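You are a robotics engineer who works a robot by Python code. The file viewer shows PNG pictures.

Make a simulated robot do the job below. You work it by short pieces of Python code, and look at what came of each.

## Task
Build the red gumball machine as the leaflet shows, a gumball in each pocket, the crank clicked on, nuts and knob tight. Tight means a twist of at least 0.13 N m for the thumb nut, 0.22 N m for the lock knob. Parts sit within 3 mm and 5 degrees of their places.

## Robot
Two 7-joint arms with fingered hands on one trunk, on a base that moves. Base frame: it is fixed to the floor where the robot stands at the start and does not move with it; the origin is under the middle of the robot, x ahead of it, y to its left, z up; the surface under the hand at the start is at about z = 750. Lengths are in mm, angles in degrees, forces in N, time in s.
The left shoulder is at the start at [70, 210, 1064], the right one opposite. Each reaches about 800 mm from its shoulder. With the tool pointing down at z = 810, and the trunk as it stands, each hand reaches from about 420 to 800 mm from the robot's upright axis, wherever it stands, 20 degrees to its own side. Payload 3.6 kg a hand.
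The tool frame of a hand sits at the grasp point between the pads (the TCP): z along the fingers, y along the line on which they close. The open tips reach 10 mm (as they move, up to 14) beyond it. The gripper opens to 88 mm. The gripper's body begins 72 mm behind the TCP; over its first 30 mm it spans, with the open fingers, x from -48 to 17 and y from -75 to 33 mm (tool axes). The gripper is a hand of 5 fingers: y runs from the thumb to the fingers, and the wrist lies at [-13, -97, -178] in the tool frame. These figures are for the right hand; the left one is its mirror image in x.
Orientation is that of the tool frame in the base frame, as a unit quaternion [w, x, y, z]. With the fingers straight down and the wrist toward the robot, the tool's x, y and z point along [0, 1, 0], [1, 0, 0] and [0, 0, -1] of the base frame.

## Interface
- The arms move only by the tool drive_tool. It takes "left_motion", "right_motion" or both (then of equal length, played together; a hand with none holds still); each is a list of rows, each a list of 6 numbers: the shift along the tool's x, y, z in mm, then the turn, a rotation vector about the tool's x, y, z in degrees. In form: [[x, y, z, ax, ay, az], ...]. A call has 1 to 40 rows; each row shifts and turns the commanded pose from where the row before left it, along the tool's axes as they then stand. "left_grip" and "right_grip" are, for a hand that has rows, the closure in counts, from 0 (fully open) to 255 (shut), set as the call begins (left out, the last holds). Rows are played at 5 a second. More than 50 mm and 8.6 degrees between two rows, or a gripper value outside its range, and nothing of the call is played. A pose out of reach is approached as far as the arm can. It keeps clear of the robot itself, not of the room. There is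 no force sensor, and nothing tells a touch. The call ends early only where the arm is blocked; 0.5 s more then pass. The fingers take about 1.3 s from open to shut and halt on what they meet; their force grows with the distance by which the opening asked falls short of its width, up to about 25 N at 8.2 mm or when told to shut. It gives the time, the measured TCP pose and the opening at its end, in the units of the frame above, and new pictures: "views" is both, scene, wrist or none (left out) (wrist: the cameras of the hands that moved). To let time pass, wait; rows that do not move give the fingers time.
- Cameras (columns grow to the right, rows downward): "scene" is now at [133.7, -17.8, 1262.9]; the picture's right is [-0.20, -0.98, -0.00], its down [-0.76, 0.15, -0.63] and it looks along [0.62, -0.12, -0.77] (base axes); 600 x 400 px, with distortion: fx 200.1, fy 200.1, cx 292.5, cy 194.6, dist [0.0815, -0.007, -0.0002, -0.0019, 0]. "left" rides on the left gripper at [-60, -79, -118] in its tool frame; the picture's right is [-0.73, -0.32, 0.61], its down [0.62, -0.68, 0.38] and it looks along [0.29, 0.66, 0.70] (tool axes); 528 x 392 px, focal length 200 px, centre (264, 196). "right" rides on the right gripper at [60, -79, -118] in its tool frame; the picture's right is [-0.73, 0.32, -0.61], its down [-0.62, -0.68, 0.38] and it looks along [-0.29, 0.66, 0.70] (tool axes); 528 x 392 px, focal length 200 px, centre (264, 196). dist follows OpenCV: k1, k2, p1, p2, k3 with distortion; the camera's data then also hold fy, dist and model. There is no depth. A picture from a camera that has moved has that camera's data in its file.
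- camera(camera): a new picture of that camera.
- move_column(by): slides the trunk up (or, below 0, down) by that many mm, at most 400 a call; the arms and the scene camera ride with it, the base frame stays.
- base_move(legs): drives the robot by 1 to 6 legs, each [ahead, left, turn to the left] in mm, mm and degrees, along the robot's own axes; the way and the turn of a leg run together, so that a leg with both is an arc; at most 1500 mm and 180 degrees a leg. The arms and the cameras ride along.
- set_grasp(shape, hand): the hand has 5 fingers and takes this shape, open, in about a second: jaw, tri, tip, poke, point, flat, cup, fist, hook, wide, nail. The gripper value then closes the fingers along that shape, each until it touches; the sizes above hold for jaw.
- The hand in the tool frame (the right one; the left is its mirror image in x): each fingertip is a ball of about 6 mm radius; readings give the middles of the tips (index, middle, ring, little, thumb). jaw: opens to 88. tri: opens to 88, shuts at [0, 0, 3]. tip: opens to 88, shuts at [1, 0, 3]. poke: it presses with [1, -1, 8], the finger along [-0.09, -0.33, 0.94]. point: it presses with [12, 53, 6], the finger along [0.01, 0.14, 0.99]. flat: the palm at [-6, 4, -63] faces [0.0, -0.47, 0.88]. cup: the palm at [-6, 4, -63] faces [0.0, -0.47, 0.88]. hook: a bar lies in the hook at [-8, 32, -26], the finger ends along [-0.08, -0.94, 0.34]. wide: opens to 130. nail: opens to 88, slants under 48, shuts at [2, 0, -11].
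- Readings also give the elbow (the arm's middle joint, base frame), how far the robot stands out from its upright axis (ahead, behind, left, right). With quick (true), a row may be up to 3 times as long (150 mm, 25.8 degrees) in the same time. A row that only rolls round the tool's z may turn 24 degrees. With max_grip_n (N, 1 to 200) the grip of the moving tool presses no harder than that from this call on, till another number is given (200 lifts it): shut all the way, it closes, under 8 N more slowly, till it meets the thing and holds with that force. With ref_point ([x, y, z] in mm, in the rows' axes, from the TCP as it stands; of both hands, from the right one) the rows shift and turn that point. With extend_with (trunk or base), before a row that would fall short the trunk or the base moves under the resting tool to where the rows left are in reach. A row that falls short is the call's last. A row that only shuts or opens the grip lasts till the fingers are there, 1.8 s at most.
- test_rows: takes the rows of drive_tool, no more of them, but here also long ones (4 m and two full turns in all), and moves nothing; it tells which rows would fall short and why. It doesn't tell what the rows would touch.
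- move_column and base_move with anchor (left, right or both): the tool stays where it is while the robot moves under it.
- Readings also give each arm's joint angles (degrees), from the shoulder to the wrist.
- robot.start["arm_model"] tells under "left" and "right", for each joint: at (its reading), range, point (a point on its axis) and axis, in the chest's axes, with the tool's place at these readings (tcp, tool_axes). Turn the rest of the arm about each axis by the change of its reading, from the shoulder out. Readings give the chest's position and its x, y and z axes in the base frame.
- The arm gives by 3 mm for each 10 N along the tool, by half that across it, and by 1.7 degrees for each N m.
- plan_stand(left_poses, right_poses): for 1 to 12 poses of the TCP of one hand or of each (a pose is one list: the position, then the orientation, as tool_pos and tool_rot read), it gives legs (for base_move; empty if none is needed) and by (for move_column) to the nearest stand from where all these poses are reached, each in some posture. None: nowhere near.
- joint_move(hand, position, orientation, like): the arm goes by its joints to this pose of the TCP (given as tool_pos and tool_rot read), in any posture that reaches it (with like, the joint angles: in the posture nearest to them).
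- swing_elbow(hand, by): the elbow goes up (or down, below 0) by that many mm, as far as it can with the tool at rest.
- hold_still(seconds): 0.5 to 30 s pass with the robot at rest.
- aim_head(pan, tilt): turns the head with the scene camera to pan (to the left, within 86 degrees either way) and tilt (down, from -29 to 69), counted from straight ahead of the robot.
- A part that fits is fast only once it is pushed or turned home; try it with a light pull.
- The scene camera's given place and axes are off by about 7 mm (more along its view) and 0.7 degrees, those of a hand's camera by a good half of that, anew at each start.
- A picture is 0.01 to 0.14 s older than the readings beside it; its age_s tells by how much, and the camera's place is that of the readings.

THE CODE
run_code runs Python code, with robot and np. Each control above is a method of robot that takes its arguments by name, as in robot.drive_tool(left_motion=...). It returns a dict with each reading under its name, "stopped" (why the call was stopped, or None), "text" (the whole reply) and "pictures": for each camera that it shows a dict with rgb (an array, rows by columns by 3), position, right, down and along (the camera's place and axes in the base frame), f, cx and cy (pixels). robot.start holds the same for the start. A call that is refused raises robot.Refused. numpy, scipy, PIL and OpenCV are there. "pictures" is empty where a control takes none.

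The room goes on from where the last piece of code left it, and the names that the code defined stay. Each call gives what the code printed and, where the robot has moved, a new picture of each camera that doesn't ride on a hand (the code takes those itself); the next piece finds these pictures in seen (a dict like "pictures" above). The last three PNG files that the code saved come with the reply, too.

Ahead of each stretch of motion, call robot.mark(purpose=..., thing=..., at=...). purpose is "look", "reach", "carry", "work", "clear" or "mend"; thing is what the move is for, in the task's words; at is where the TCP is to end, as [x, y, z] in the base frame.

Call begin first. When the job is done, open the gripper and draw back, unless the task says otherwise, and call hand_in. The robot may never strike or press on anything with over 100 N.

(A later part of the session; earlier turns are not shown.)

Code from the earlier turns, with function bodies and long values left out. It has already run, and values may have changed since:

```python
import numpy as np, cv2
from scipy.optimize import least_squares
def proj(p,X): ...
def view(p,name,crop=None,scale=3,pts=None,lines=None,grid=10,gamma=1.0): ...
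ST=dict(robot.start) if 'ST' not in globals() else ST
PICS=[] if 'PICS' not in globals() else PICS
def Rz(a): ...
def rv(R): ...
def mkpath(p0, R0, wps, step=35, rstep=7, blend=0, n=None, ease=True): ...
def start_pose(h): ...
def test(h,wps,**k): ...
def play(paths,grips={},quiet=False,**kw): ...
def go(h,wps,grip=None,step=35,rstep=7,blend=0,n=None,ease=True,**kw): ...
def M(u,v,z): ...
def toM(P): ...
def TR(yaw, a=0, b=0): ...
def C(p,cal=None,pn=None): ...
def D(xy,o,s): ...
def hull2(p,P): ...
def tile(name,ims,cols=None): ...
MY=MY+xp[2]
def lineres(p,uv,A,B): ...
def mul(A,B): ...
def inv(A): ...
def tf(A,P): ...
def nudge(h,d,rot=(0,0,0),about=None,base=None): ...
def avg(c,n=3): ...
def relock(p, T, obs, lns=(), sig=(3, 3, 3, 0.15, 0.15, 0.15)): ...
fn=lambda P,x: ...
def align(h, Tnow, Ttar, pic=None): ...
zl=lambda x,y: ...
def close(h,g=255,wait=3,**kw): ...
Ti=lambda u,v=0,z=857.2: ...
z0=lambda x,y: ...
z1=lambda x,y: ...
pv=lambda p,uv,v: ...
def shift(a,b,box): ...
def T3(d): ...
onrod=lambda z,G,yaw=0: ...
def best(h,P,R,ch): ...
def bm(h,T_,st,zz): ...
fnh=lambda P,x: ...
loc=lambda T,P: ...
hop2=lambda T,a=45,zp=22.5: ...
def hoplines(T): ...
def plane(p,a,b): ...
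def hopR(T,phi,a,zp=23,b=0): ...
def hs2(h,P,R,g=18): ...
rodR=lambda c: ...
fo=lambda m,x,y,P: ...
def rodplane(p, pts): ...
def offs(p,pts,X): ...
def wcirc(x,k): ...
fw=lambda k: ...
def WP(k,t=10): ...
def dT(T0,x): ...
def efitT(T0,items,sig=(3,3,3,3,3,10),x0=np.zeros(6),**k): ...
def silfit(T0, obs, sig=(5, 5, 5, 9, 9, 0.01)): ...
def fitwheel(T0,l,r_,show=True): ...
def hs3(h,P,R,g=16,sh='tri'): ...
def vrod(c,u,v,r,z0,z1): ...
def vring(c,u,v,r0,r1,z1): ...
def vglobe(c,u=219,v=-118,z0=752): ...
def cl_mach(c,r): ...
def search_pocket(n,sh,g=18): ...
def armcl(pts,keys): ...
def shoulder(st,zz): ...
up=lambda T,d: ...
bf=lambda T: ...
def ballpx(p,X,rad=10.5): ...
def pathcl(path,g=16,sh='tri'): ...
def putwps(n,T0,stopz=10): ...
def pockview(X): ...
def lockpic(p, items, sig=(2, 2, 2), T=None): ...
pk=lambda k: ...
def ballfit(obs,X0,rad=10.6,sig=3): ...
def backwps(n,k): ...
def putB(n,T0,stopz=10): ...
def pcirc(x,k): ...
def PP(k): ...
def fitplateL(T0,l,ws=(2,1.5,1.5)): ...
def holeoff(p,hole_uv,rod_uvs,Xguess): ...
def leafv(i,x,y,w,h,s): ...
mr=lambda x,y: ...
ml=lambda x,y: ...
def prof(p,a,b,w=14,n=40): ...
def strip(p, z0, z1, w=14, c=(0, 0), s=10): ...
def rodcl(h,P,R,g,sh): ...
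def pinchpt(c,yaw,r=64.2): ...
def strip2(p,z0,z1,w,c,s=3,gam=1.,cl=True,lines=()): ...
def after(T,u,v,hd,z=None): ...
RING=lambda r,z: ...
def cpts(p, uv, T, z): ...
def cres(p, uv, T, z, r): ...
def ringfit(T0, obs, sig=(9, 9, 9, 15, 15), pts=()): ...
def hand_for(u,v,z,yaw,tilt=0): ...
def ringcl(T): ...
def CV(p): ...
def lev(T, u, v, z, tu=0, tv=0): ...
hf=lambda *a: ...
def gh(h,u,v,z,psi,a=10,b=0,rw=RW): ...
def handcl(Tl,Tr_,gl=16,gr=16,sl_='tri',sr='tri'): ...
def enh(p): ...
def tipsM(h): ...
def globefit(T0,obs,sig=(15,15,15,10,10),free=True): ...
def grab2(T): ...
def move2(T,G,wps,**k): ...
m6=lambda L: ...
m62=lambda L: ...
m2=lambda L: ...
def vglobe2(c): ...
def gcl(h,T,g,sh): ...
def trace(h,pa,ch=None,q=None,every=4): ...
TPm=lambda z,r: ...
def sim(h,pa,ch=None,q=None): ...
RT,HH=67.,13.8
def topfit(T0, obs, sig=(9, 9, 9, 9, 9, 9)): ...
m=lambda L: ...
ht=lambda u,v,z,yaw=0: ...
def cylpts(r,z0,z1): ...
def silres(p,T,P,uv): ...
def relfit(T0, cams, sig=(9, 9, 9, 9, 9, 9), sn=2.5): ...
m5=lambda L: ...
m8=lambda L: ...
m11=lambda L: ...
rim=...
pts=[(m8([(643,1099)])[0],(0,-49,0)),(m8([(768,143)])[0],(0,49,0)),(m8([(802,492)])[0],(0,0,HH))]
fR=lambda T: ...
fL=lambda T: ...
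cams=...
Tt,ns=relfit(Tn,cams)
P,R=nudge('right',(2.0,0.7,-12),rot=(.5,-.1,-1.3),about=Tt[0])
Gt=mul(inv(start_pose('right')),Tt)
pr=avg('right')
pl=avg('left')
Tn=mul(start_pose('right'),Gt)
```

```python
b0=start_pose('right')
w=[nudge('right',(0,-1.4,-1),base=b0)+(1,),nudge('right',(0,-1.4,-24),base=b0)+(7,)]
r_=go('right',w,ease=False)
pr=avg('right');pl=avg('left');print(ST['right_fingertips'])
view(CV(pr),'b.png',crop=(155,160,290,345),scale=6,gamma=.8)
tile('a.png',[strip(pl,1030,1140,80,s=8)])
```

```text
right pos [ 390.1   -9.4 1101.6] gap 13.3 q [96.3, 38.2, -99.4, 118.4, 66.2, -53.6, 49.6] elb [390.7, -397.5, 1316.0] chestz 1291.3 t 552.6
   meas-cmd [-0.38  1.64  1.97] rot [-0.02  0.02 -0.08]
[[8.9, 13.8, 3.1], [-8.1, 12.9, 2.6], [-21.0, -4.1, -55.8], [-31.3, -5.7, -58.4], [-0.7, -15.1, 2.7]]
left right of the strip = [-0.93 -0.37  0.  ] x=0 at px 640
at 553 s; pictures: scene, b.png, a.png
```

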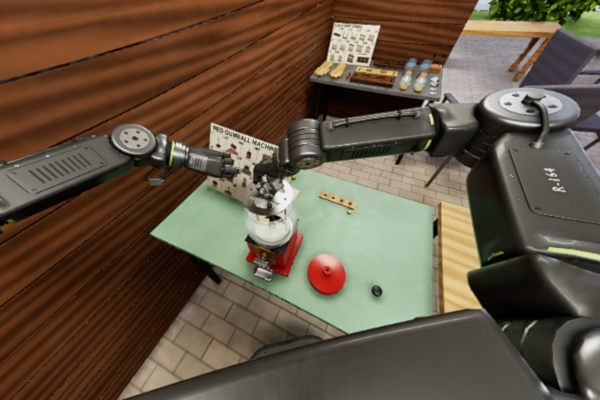

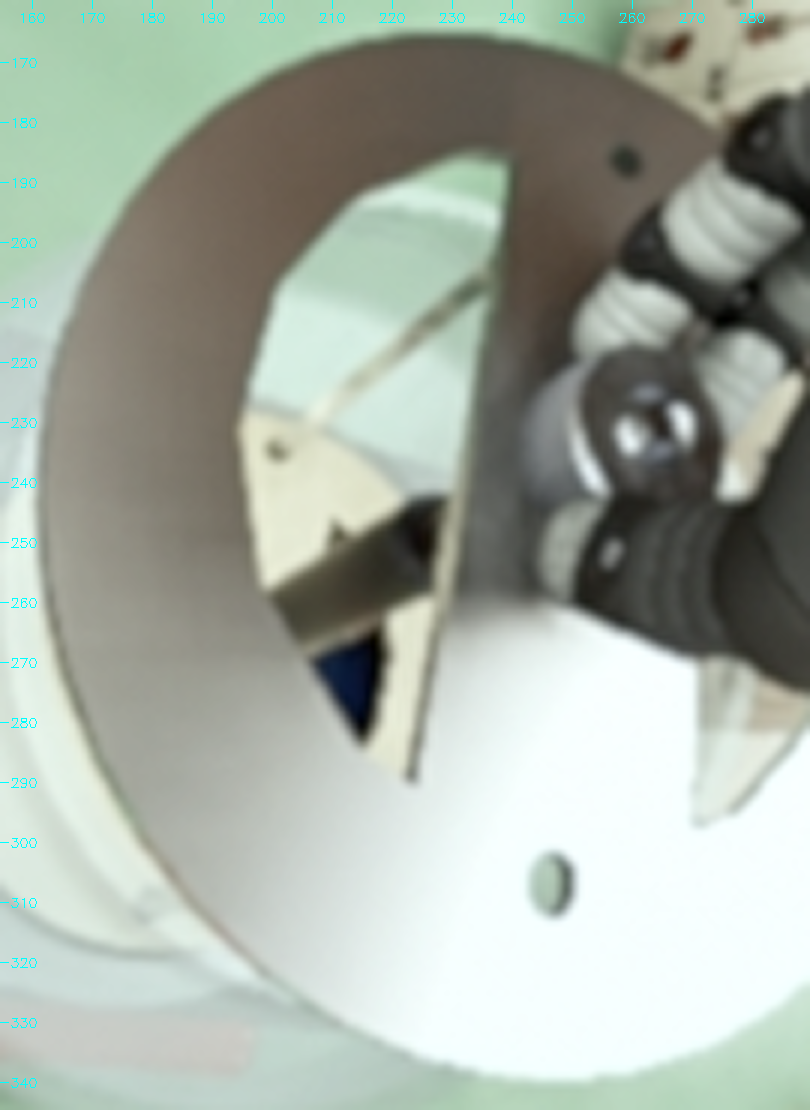

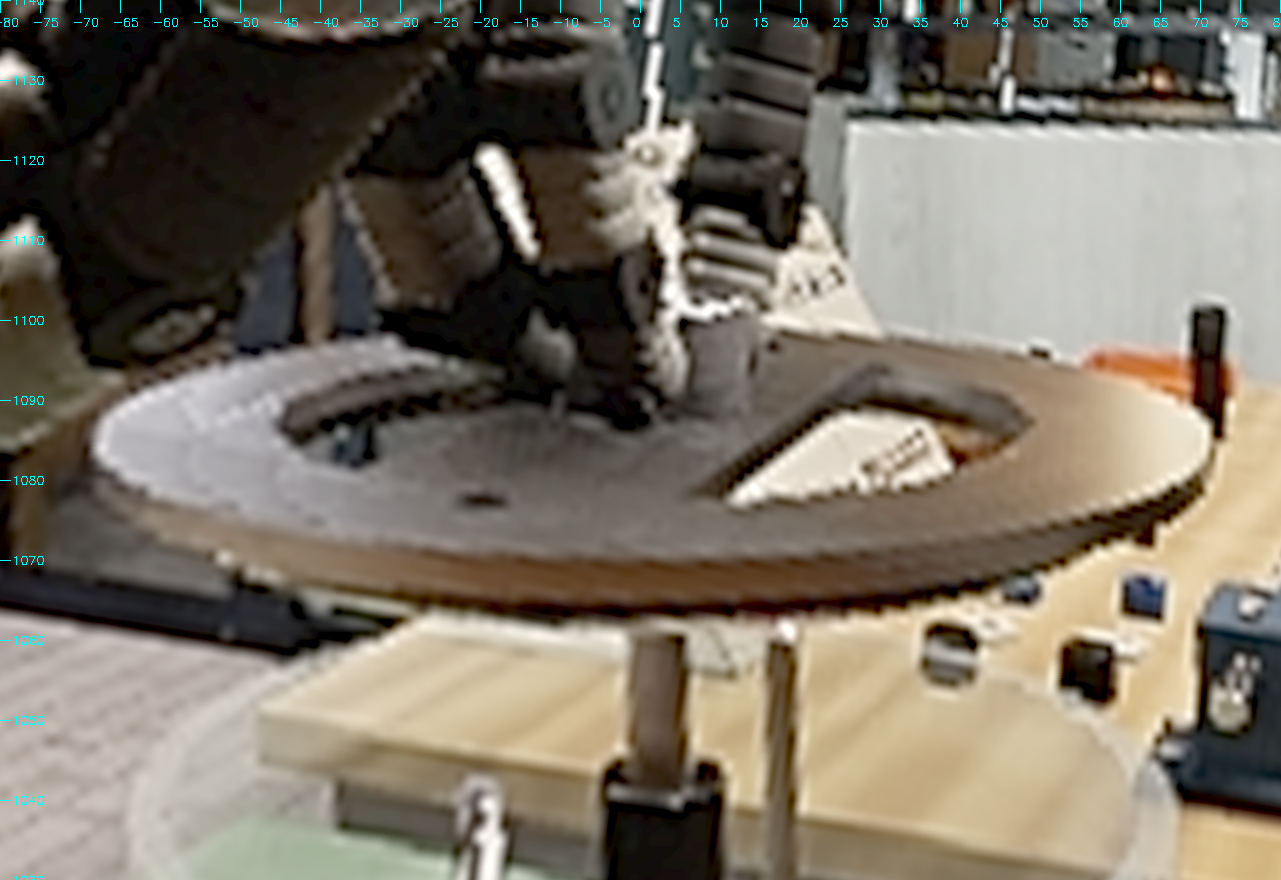

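```python
P,R=nudge('right',(-.5,0,-18),rot=(0,0,-.8),about=M(-1.7,1.5,1090))
r_=go('right',[(P,R)],n=4)
pr=avg('right');pl=avg('left');print(ST['right_fingertips'])
view(CV(pr),'b.png',crop=(155,160,290,345),scale=6,gamma=.8)
tile('a.png',[strip(pl,990,1110,80,s=9)])
```

```text
right pos [ 388.4  -10.3 1081.2] gap 12.9 q [93.9, 37.9, -100.3, 118.2, 62.6, -53.0, 51.3] elb [389.6, -396.5, 1301.3] chestz 1291.3 t 553.8
   meas-cmd [-1.58  0.67 -0.43] rot [-0.26  0.09  0.14]
[[9.0, 12.5, 2.8], [-8.1, 12.9, 2.6], [-21.0, -4.1, -55.8], [-31.3, -5.7, -58.4], [-0.7, -15.1, 2.7]]
left right of the strip = [-0.93 -0.37  0.  ] x=0 at px 720
at 554 s; pictures: scene, b.png, a.png
```

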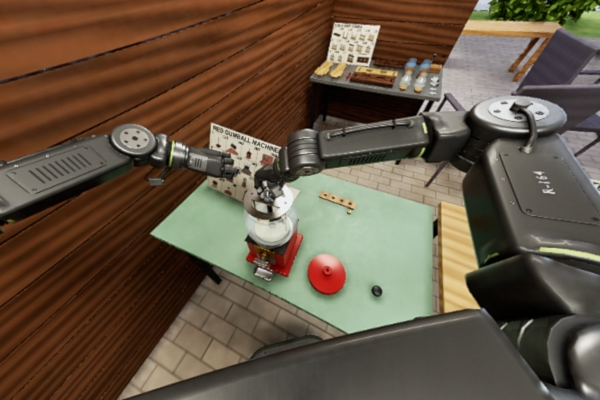

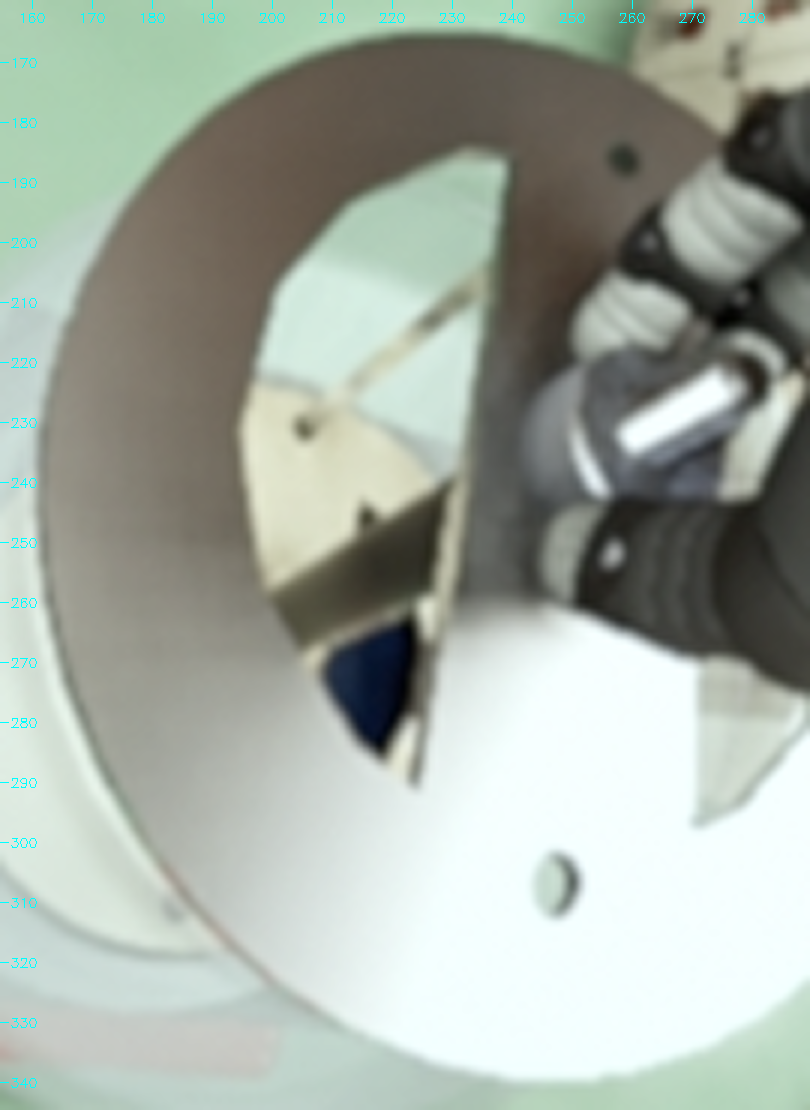

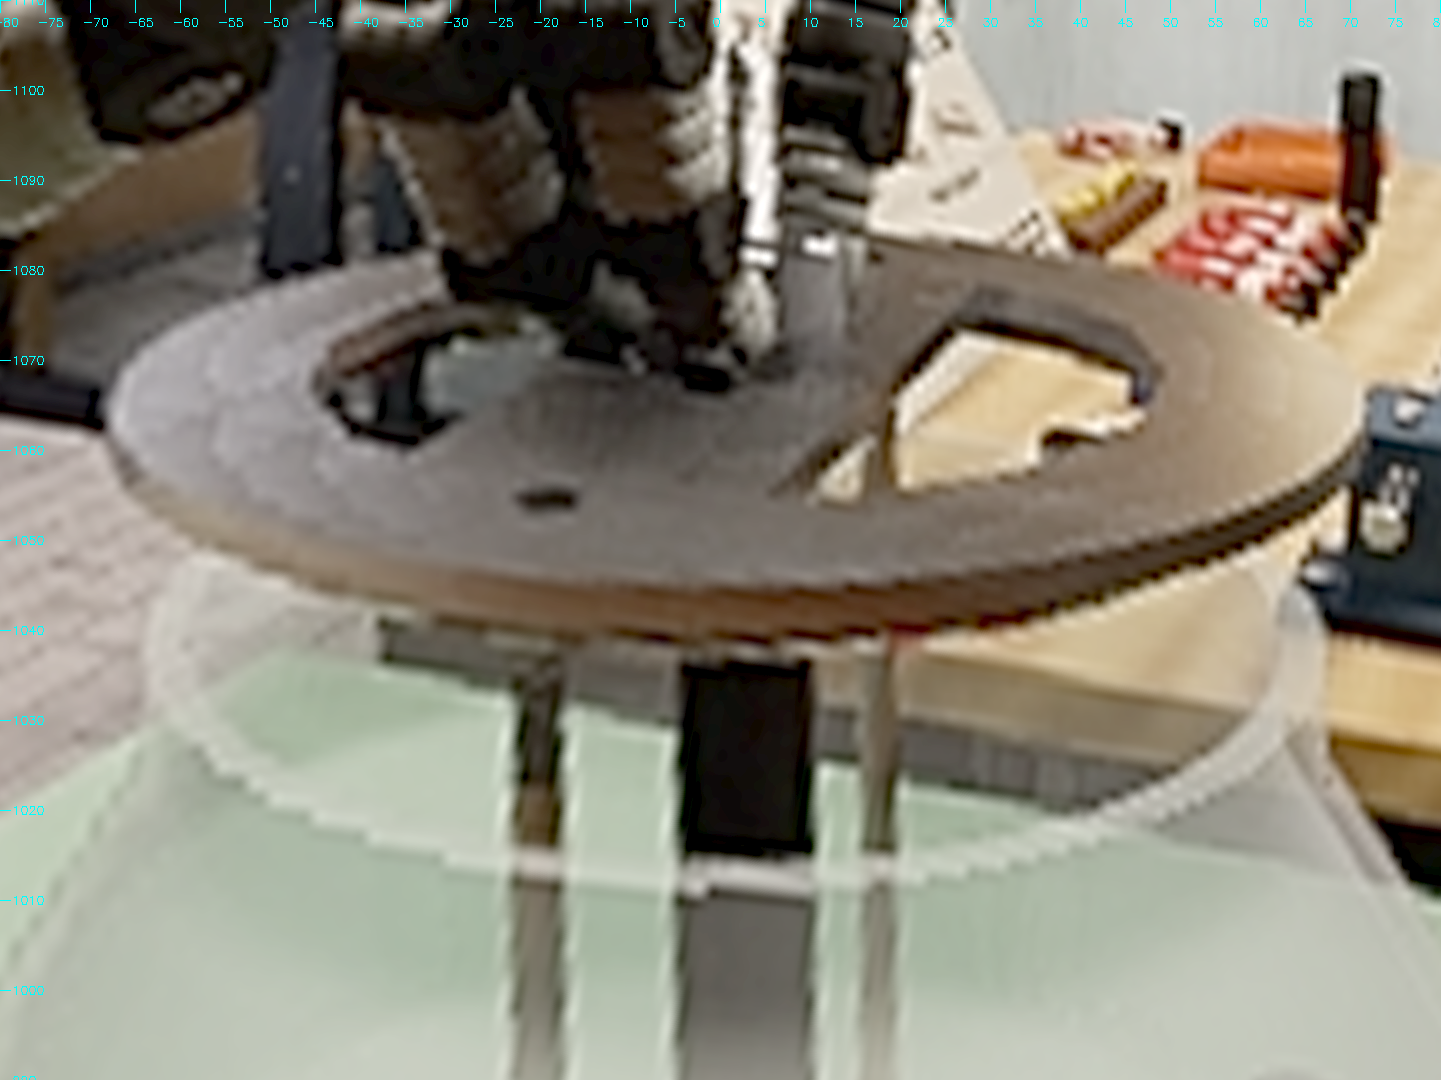

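```python
b0=start_pose('right')
w=[nudge('right',(0,0,-1),rot=(0,0,-1.15),about=M(-1.7,1.5,1070),base=b0)+(1,),nudge('right',(0,0,-14),rot=(0,0,-1.15),about=M(-1.7,1.5,1070),base=b0)+(5,)]
r_=go('right',w,ease=False)
pr=avg('right');pl=avg('left');print(ST['right_fingertips'])
view(CV(pr),'b.png',crop=(155,160,290,345),scale=6,gamma=.8)
tile('a.png',[strip(pl,990,1110,80,s=9)])
```

```text
right pos [ 388.9  -10.6 1068.4] gap 12.1 q [92.1, 37.6, -100.8, 118.1, 59.4, -53.1, 53.6] elb [389.1, -393.8, 1295.9] chestz 1291.3 t 555.1
   meas-cmd [-1.03  0.43  0.77] rot [-0.31 -0.01  0.23]
[[9.0, 12.7, 2.6], [-8.1, 12.9, 2.6], [-21.0, -4.1, -55.8], [-31.3, -5.7, -58.4], [-0.7, -15.1, 2.7]]
left right of the strip = [-0.93 -0.37  0.  ] x=0 at px 720
at 555 s; pictures: scene, b.png, a.png
```

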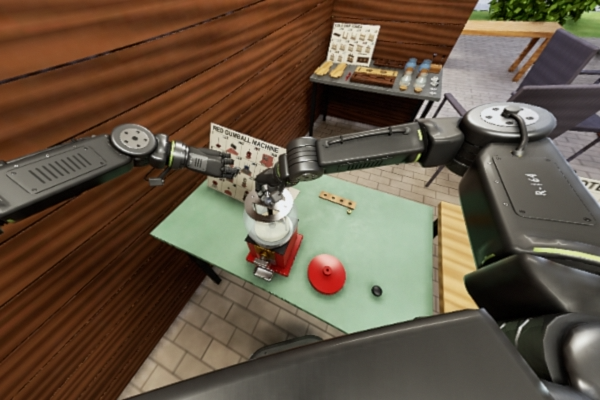

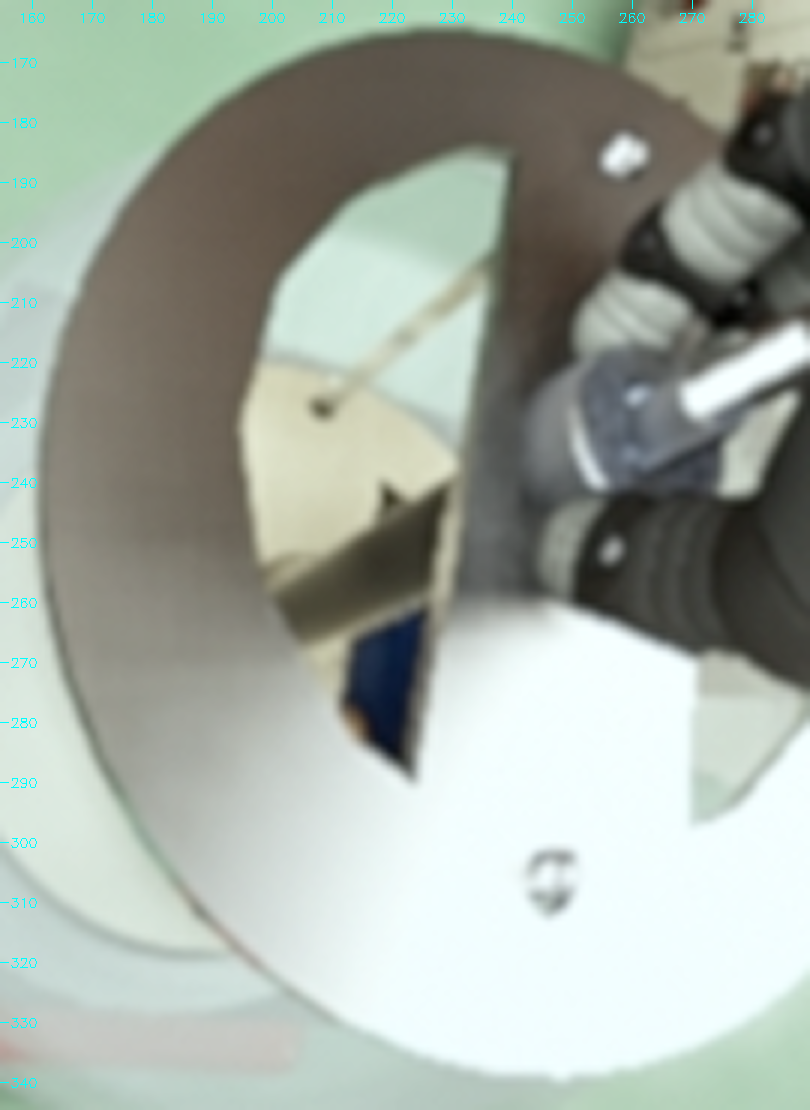

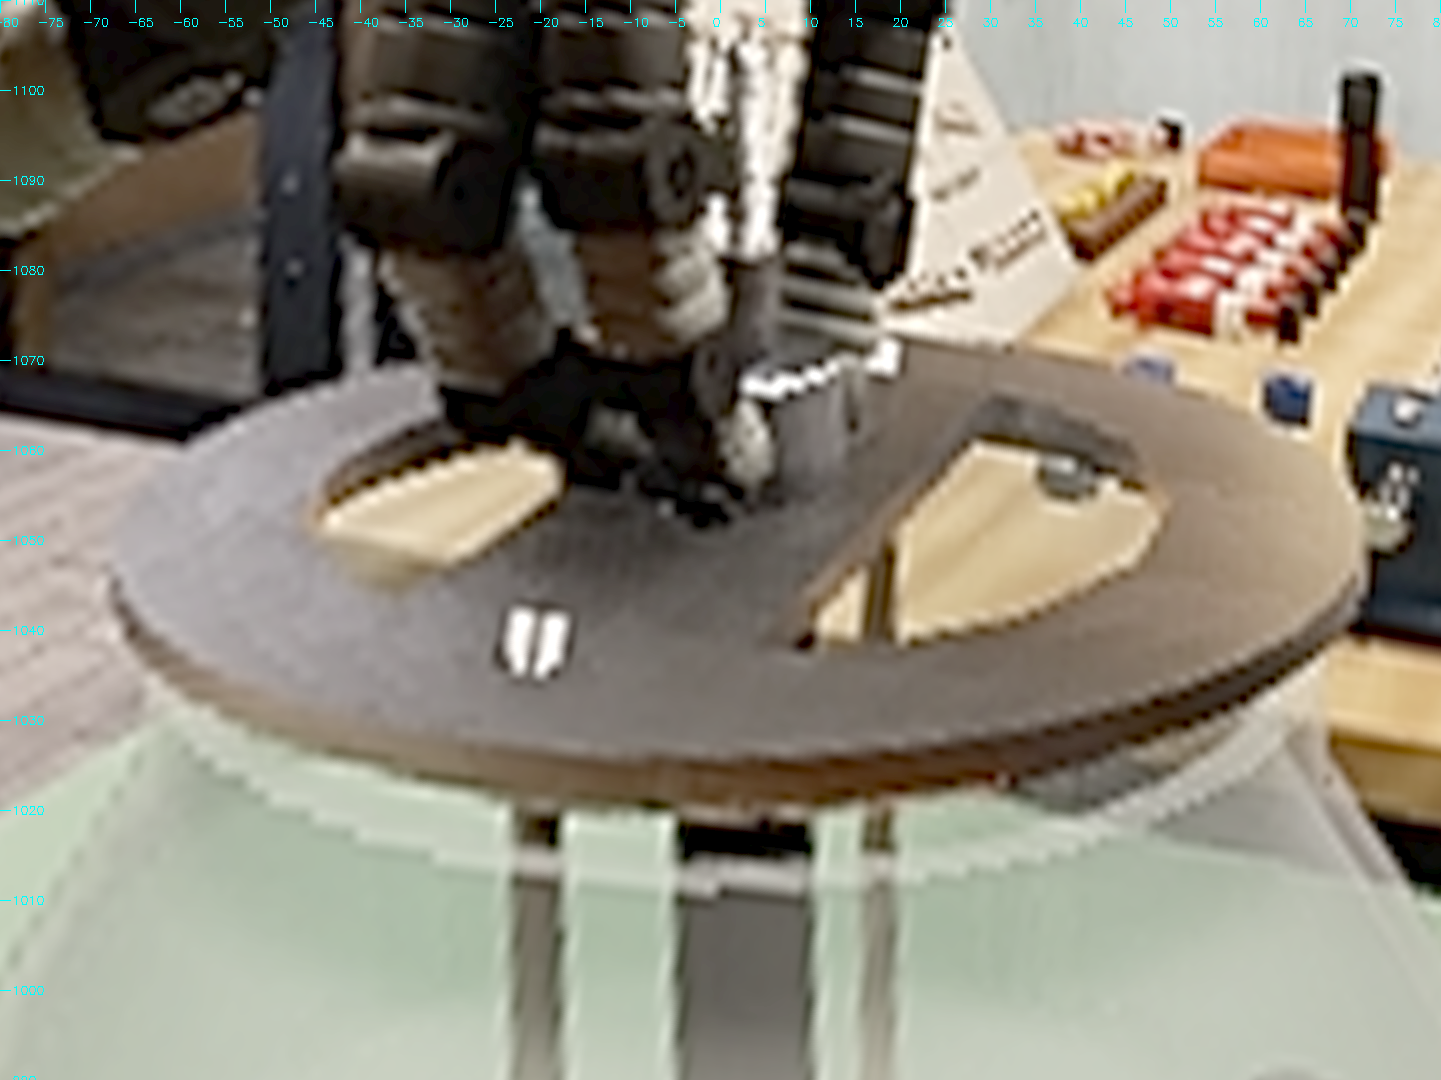

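```python
r_=go('right',[nudge('right',(0,0,-10.5))],n=4,ease=False)
pr=avg('right');pl=avg('left');print(ST['right_fingertips'])
tile('a.png',[strip(pl,990,1110,80,s=9)])
```

```text
right pos [ 388.4  -10.2 1060.1] gap 11.8 q [90.9, 37.4, -101.1, 117.7, 57.9, -52.7, 54.1] elb [392.5, -391.1, 1288.8] chestz 1291.9 t 556.3
   meas-cmd [-1.53  0.83  2.97] rot [-0.06  0.05  0.12]
[[9.0, 12.7, 2.6], [-8.1, 12.9, 2.6], [-21.0, -4.1, -55.8], [-31.3, -5.7, -58.4], [-0.7, -15.1, 2.7]]
left right of the strip = [-0.93 -0.38  0.  ] x=0 at px 720
at 556 s; pictures: scene, a.png
```

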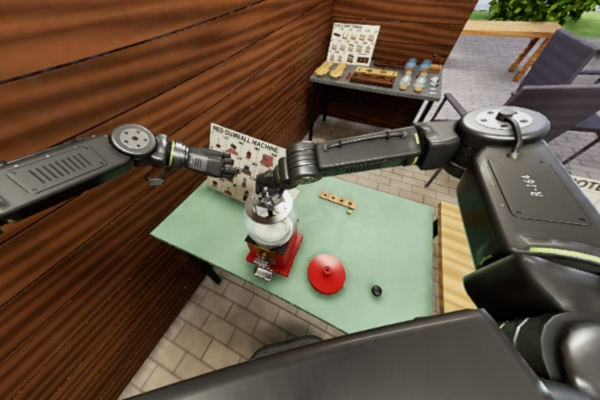

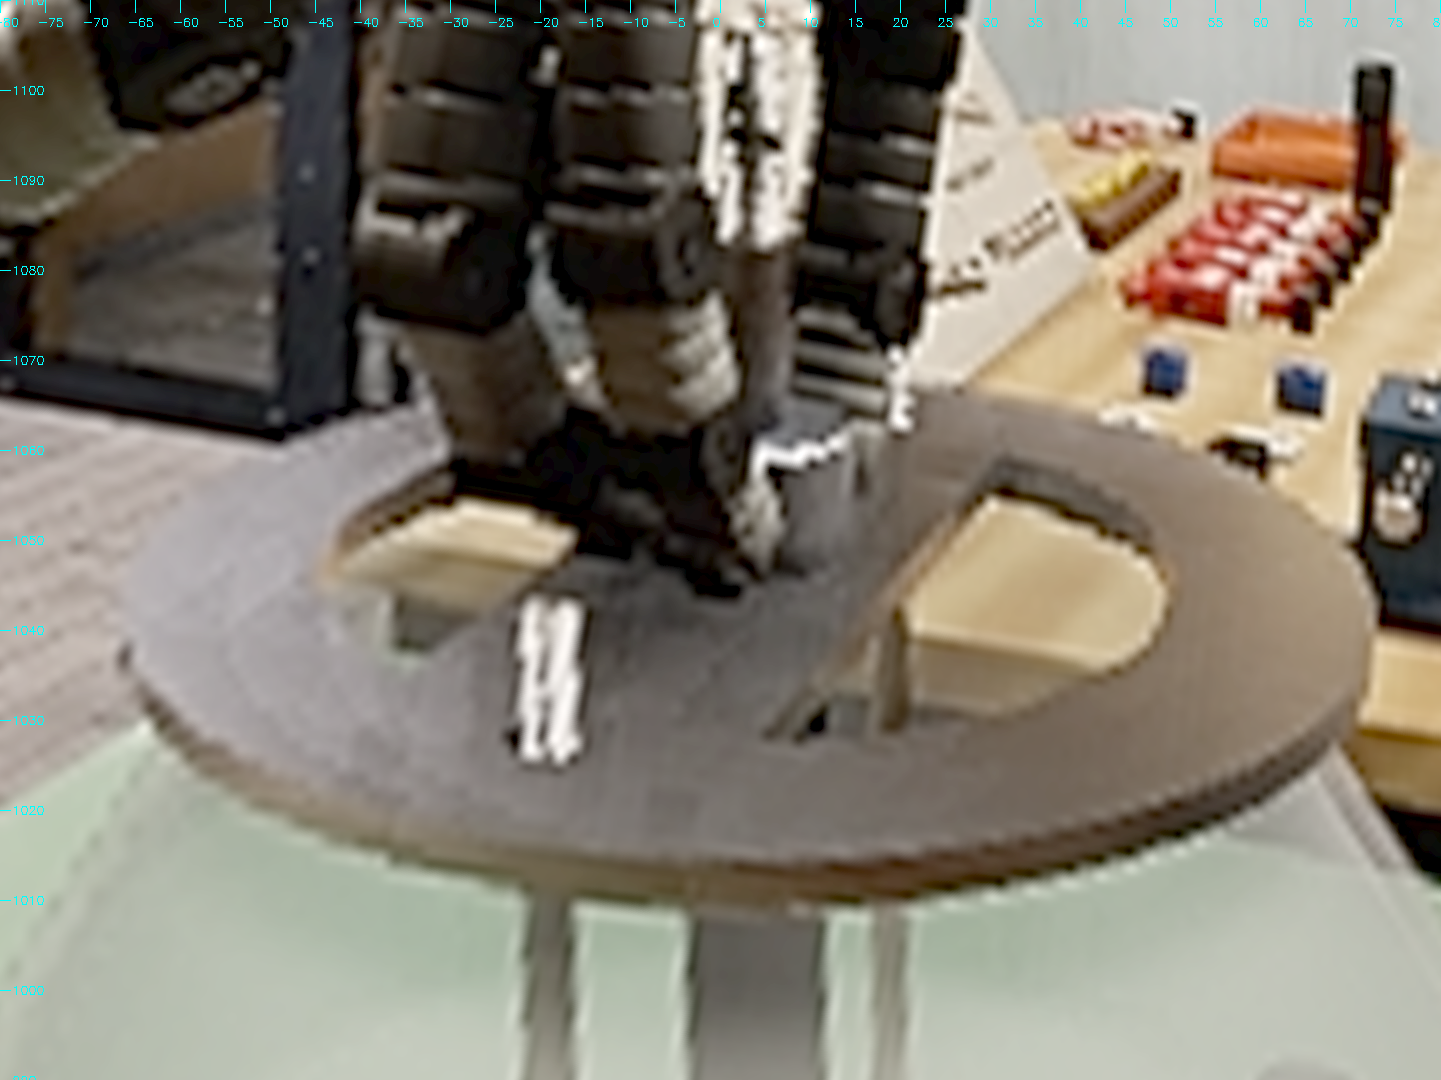

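```python
NA=np.array([272.5,-235.5])
cand=[]
for i,p in (PICS.items() if isinstance(PICS,dict) else enumerate(PICS)):
    if p['cam']=='scene': continue
    c=C(p)
    for nm,g in(('A',M(*NA,758)),('B',M(382,71,758))):
        d=g-c['position'];dist=np.linalg.norm(d)
        if d@c['along']/dist>0.6 and dist<(270 if nm=='A' else 420):
            uv=proj(c,g[None])[0]
            if 15<uv[0]<513 and 15<uv[1]<377: cand.append((nm,i,p['cam'],int(dist),toM(c['position']).round(0).tolist(),uv.round(0).tolist()))
for c in cand: print(c)
am=robot.start['arm_model']['right'];A=np.array(am['tool_axes']);print(A@np.array(am['axis'][6]),A@(np.array(am['point'][6])-am['tcp']),A.T@np.array(am['axis'][6]),A.T@(np.array(am['point'][6])-am['tcp']))
print(ST["right joints allow a turn about the tool's z of"])
```

```text
('B', 8, 'left', 407, [106.0, 113.0, 1055.0], [371.0, 174.0])
('B', 52, 'right', 205, [331.0, 24.0, 952.0], [141.0, 245.0])
('B', 54, 'right', 150, [331.0, 37.0, 895.0], [155.0, 225.0])
('B', 55, 'right', 150, [330.0, 37.0, 895.0], [155.0, 225.0])
('B', 56, 'right', 280, [306.0, -37.0, 1005.0], [107.0, 216.0])
('A', 74, 'right', 156, [307.0, -285.0, 902.0], [65.0, 137.0])
('B', 74, 'right', 391, [307.0, -285.0, 902.0], [299.0, 169.0])
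('A', 75, 'right', 122, [323.0, -278.0, 861.0], [50.0, 65.0])
('B', 75, 'right', 368, [323.0, -278.0, 861.0], [317.0, 156.0])
('A', 76, 'right', 190, [287.0, -306.0, 935.0], [104.0, 170.0])
('A', 155, 'right', 225, [261.0, -286.0, 978.0], [189.0, 288.0])
('A', 156, 'right', 150, [262.0, -281.0, 901.0], [190.0, 267.0])
('B', 156, 'right', 398, [262.0, -281.0, 901.0], [215.0, 67.0])
('A', 157, 'right', 150, [262.0, -281.0, 901.0], [190.0, 266.0])
('B', 157, 'right', 398, [262.0, -281.0, 901.0], [215.0, 67.0])
('A', 165, 'right', 141, [264.0, -253.0, 898.0], [218.0, 339.0])
('B', 165, 'right', 372, [264.0, -253.0, 898.0], [202.0, 98.0])
('A', 166, 'right', 141, [264.0, -253.0, 898.0], [218.0, 339.0])
('B', 166, 'right', 372, [264.0, -253.0, 898.0], [202.0, 98.0])
('B', 172, 'right', 351, [264.0, -234.0, 885.0], [204.0, 136.0])
('B', 173, 'right', 350, [263.0, -233.0, 885.0], [205.0, 136.0])
('B', 179, 'right', 324, [283.0, -214.0, 878.0], [240.0, 154.0])
('B', 180, 'right', 323, [281.0, -212.0, 877.0], [242.0, 154.0])
('A', 247, 'right', 268, [173.0, -276.0, 1004.0], [153.0, 318.0])
('A', 249, 'right', 243, [172.0, -277.0, 976.0], [165.0, 321.0])
('A', 251, 'right', 257, [171.0, -278.0, 991.0], [161.0, 318.0])
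[0.  0.6 0.8] [ -12.67  -63.8  -133.88] [-0.    0.61  0.8 ] [ -12.11  -64.36 -133.66]
[140.0, -120.0]
at 556 s; pictures: none, as the robot has not moved
```

```python
tile('a.png',[strip2(PICS[i],725,790,25,NA,s=10,cl=False,gam=.8) for i in (74,156,165,268 if PICS[268]['cam']=='right' else 269)],cols=4)
tile('b.png',[strip2(PICS[i],725,790,25,(382,71),s=10,cl=False,gam=.8) for i in (52,54,180,75)],cols=4)
print([(i,PICS[i]['cam']) for i in range(264,276)])
```

```text
[(264, 'left'), (265, 'right'), (266, 'right'), (267, 'right'), (268, 'right'), (269, 'scene'), (270, 'left'), (271, 'right'), (272, 'right'), (273, 'right'), (274, 'right'), (275, 'left')]
at 556 s; pictures: none, as the robot has not moved
```

View a.png

```text
The path a.png is not an absolute path, it should start with `/`. Maybe you meant /a.png?
```

```python
ims=[strip2(PICS[i],725,790,22,NA,s=10,cl=False,gam=.8) for i in (74,156,165,268)];print([i.shape for i in ims])
tile('a.png',ims,cols=4)
tile('b.png',[strip2(PICS[i],725,790,22,(382,71),s=10,cl=False,gam=.8) for i in (52,54,180,75)],cols=4)
```

```text
[(650, 441, 3), (650, 441, 3), (650, 441, 3), (650, 441, 3)]
at 556 s; pictures: a.png, b.png
```

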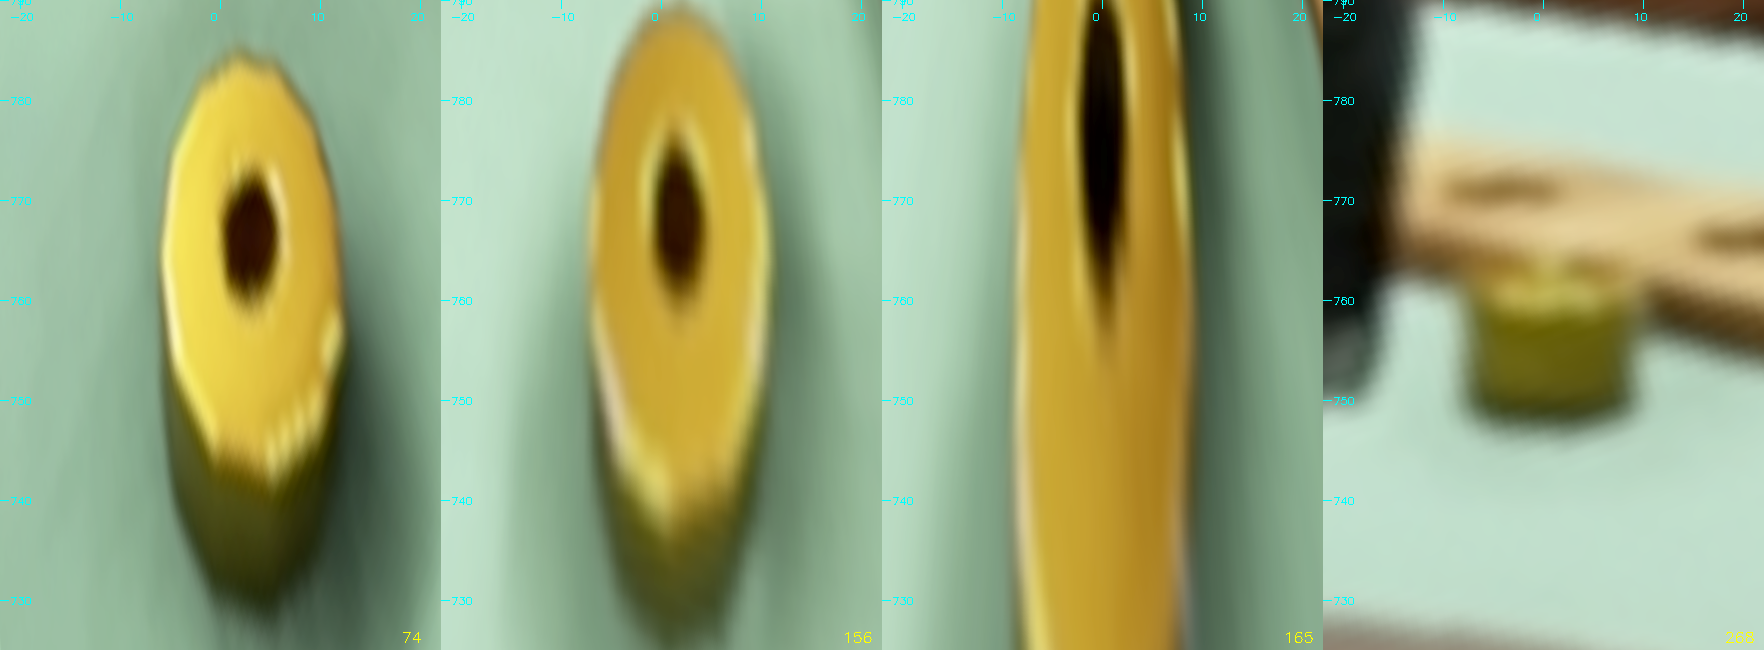

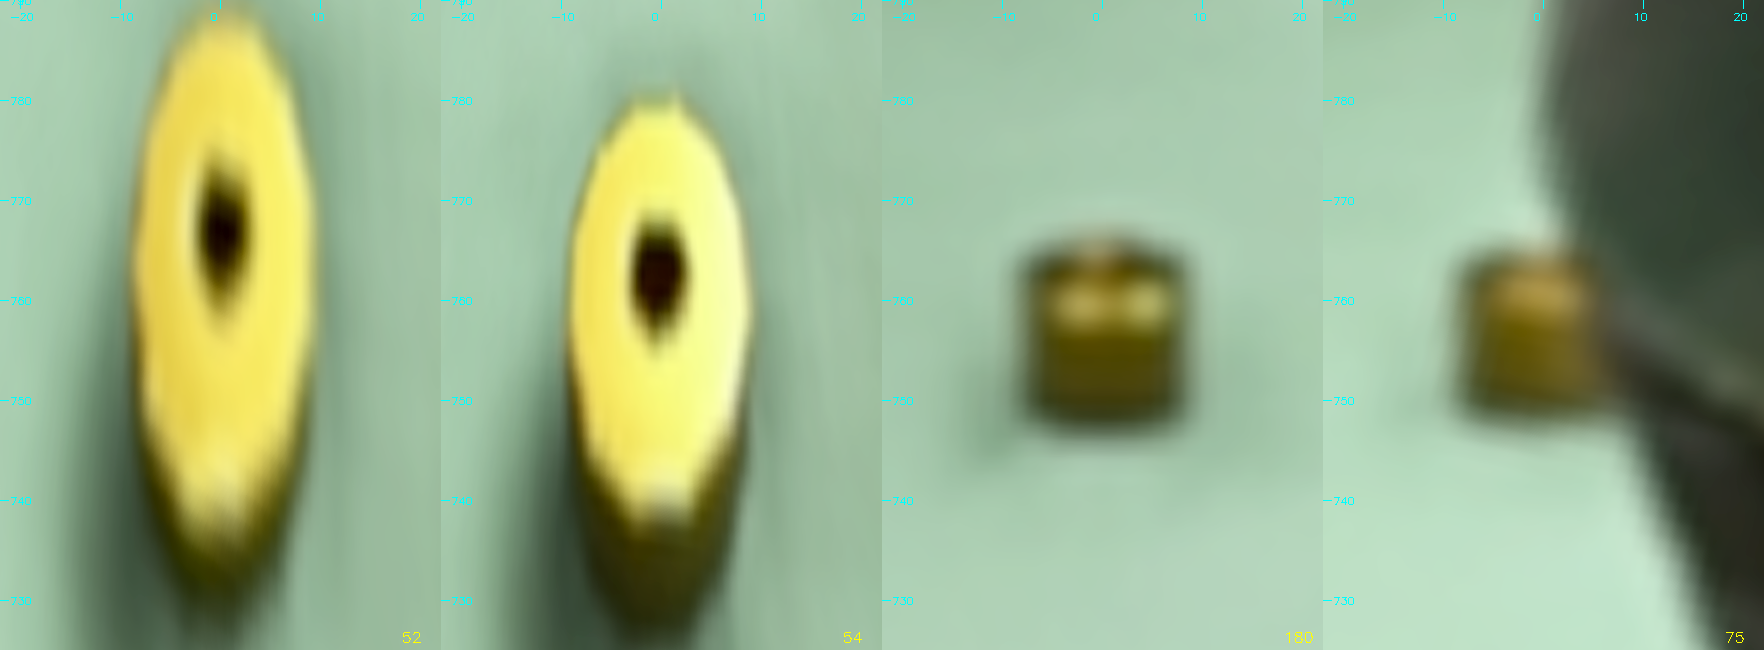

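```python
NA=np.array([274.,-235.]);r0=start_pose('right')
def yawof(R): y=Rz(-MY)@R[:,1];return np.degrees(np.arctan2(y[1],y[0]))
print(yawof(r0[1]))
for yp in(45,60,75):
    Rn=TR(yp)
    wr=[(r0[0]+[0,0,20],r0[1]),(r0[0]+Rz(MY)@[55,-16,32],r0[1]),(M(190,-160,1020),TR((yp+73)/2)),(M(*NA,830),Rn),(M(*NA,790),Rn)]
    wc=[(M(*NA,761),Rn),(M(*NA,860),Rn),(M(150,-150,1090),TR(100)),(M(0,-49,1095),TR(130)),(M(0,-49,1070),TR(130))]
    ws=[(M(0,-49,1070),TR(y)) for y in (70,10,-50)]
    pa=mkpath(*r0,wr,blend=15);n=len(pa);pb=mkpath(*wr[-1],wc);pc=mkpath(*wc[-1],ws)
    a,b,c,Q=sim('right',pa+pb+pc)
    print(yp,n,a,b,c,Q[n].round(),Q[n+len(pb)-1].round(),Q[-1].round(),test('right',wr+wc+ws).split('\n')[0][:150])
print([rodcl('right',*T,22,'tri') for T in pa[:6]])
print([(y,{k:float(v[0]) for k,v in rodcl('right',M(0,-49,1058),TR(y),20,'tri').items() if k=='rod'}) for y in range(180,-100,-20)])
```

```text
71.45230050595752
45 18 3 0.3 20 [  56.   44. -101.   51.  103.  -11.  -13.] [  93.   43. -102.  106.  115.  -51.  -45.] [ 125.   -5. -137.  100.  115.  -78.  163.] every row is in reach
60 18 3 0.3 13 [ 49.  41. -83.  41. 125. -26. -60.] [ 87.  43. -95. 106. 111. -55. -43.] [ 125.   -5. -137.  100.  115.  -78.  163.] every row is in reach
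75 18 3 1.1 28 [ 51.  30. -79.  17. 137. -45. -91.] [ 87.  43. -95. 106. 111. -55. -43.] [ 125.   -5. -137.  100.  115.  -78.  163.] right hand would fall short: row 6 (row 6: the arm is stretched; short by 7.0 mm and 0.0 degrees; another posture of the arm reaches the last pose; wi
[{'rod': (10.3, 0), 'L': (19.0, 1), 'R': (16.2, 17)}, {'rod': (15.1, 0), 'L': (34.6, 0), 'R': (21.9, 16)}, {'rod': (41.3, 0), 'L': (62.4, 0), 'R': (42.4, 16)}, {'rod': (66.0, 0), 'L': (90.7, 0), 'R': (61.1, 16)}, {'rod': (90.1, 3), 'L': (118.5, 2), 'R': (85.9, 16)}, {'rod': (117.5, 8), 'L': (146.5, 2), 'R': (108.8, 0)}]
[(180, {'rod': 8.1}), (160, {'rod': 0.9}), (140, {'rod': 5.2}), (120, {'rod': 9.3}), (100, {'rod': 6.4}), (80, {'rod': 6.2}), (60, {'rod': 8.9}), (40, {'rod': 16.7}), (20, {'rod': 25.0}), (0, {'rod': 33.1}), (-20, {'rod': 31.4}), (-40, {'rod': 18.7}), (-60, {'rod': 5.5}), (-80, {'rod': -5.9})]
at 556 s; pictures: scene
```

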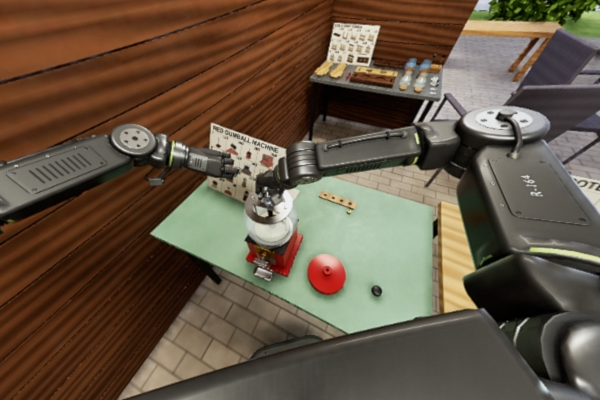

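```python
Rn=TR(55)
wr=[(r0[0]+[0,0,20],r0[1]),(r0[0]+Rz(MY)@[55,-16,32],r0[1]),(M(190,-160,1020),TR(64)),(M(*NA,830),Rn),(M(*NA,788),Rn)]
ph=(r0[0]+[0,0,2],r0[1])
robot.mark(purpose='clear',thing='top ring',at=[float(x) for x in wr[1][0]])
r_=play({'right':[ph]*3+mkpath(*ph,wr[:2],blend=10,step=22)},{'right':160})
robot.mark(purpose='reach',thing='thumb nut',at=[float(x) for x in M(*NA,761)])
r_=go('right',wr[2:],blend=30)
pr=avg('right');pl=avg('left');plT=pl;print(ST['right_fingertips'])
NUT=lambda c,z0:[M(c[0],c[1],0)+RING(9,z0+11),M(c[0],c[1],0)+RING(9,z0)]
view(CV(pr),'b.png',crop=(190,170,310,300),scale=8,lines=NUT(NA,751.7))
tile('a.png',[strip2(pl,980,1120,85,(0,0),s=8,cl=False,gam=.7,lines=[M(-2,0,0)+RING(RT,1048)])])
```

```text
right pos [ 442.2  -36.2 1089.8] gap 33.0 q [95.3, 43.0, -100.5, 112.2, 70.9, -49.6, 39.2] elb [381.7, -422.6, 1307.4] chestz 1289.3 t 558.3
   meas-cmd [1.17 0.71 0.67] rot [-0.25  0.22  0.24]
right pos [ 614.1 -290.9  788.5] gap 32.9 q [51.9, 45.7, -88.7, 51.4, 114.3, -19.2, -40.7] elb [336.1, -453.9, 1143.8] chestz 1288.3 t 562.0
   meas-cmd [-0.97  0.18  0.5 ] rot [ 0.06 -0.15  0.11]
[[6.8, 21.2, 4.7], [-7.6, 23.4, 3.3], [-21.0, -6.4, -46.8], [-31.0, -7.9, -52.0], [-0.3, -22.9, 2.0]]
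at 562 s; pictures: scene, b.png, a.png
```

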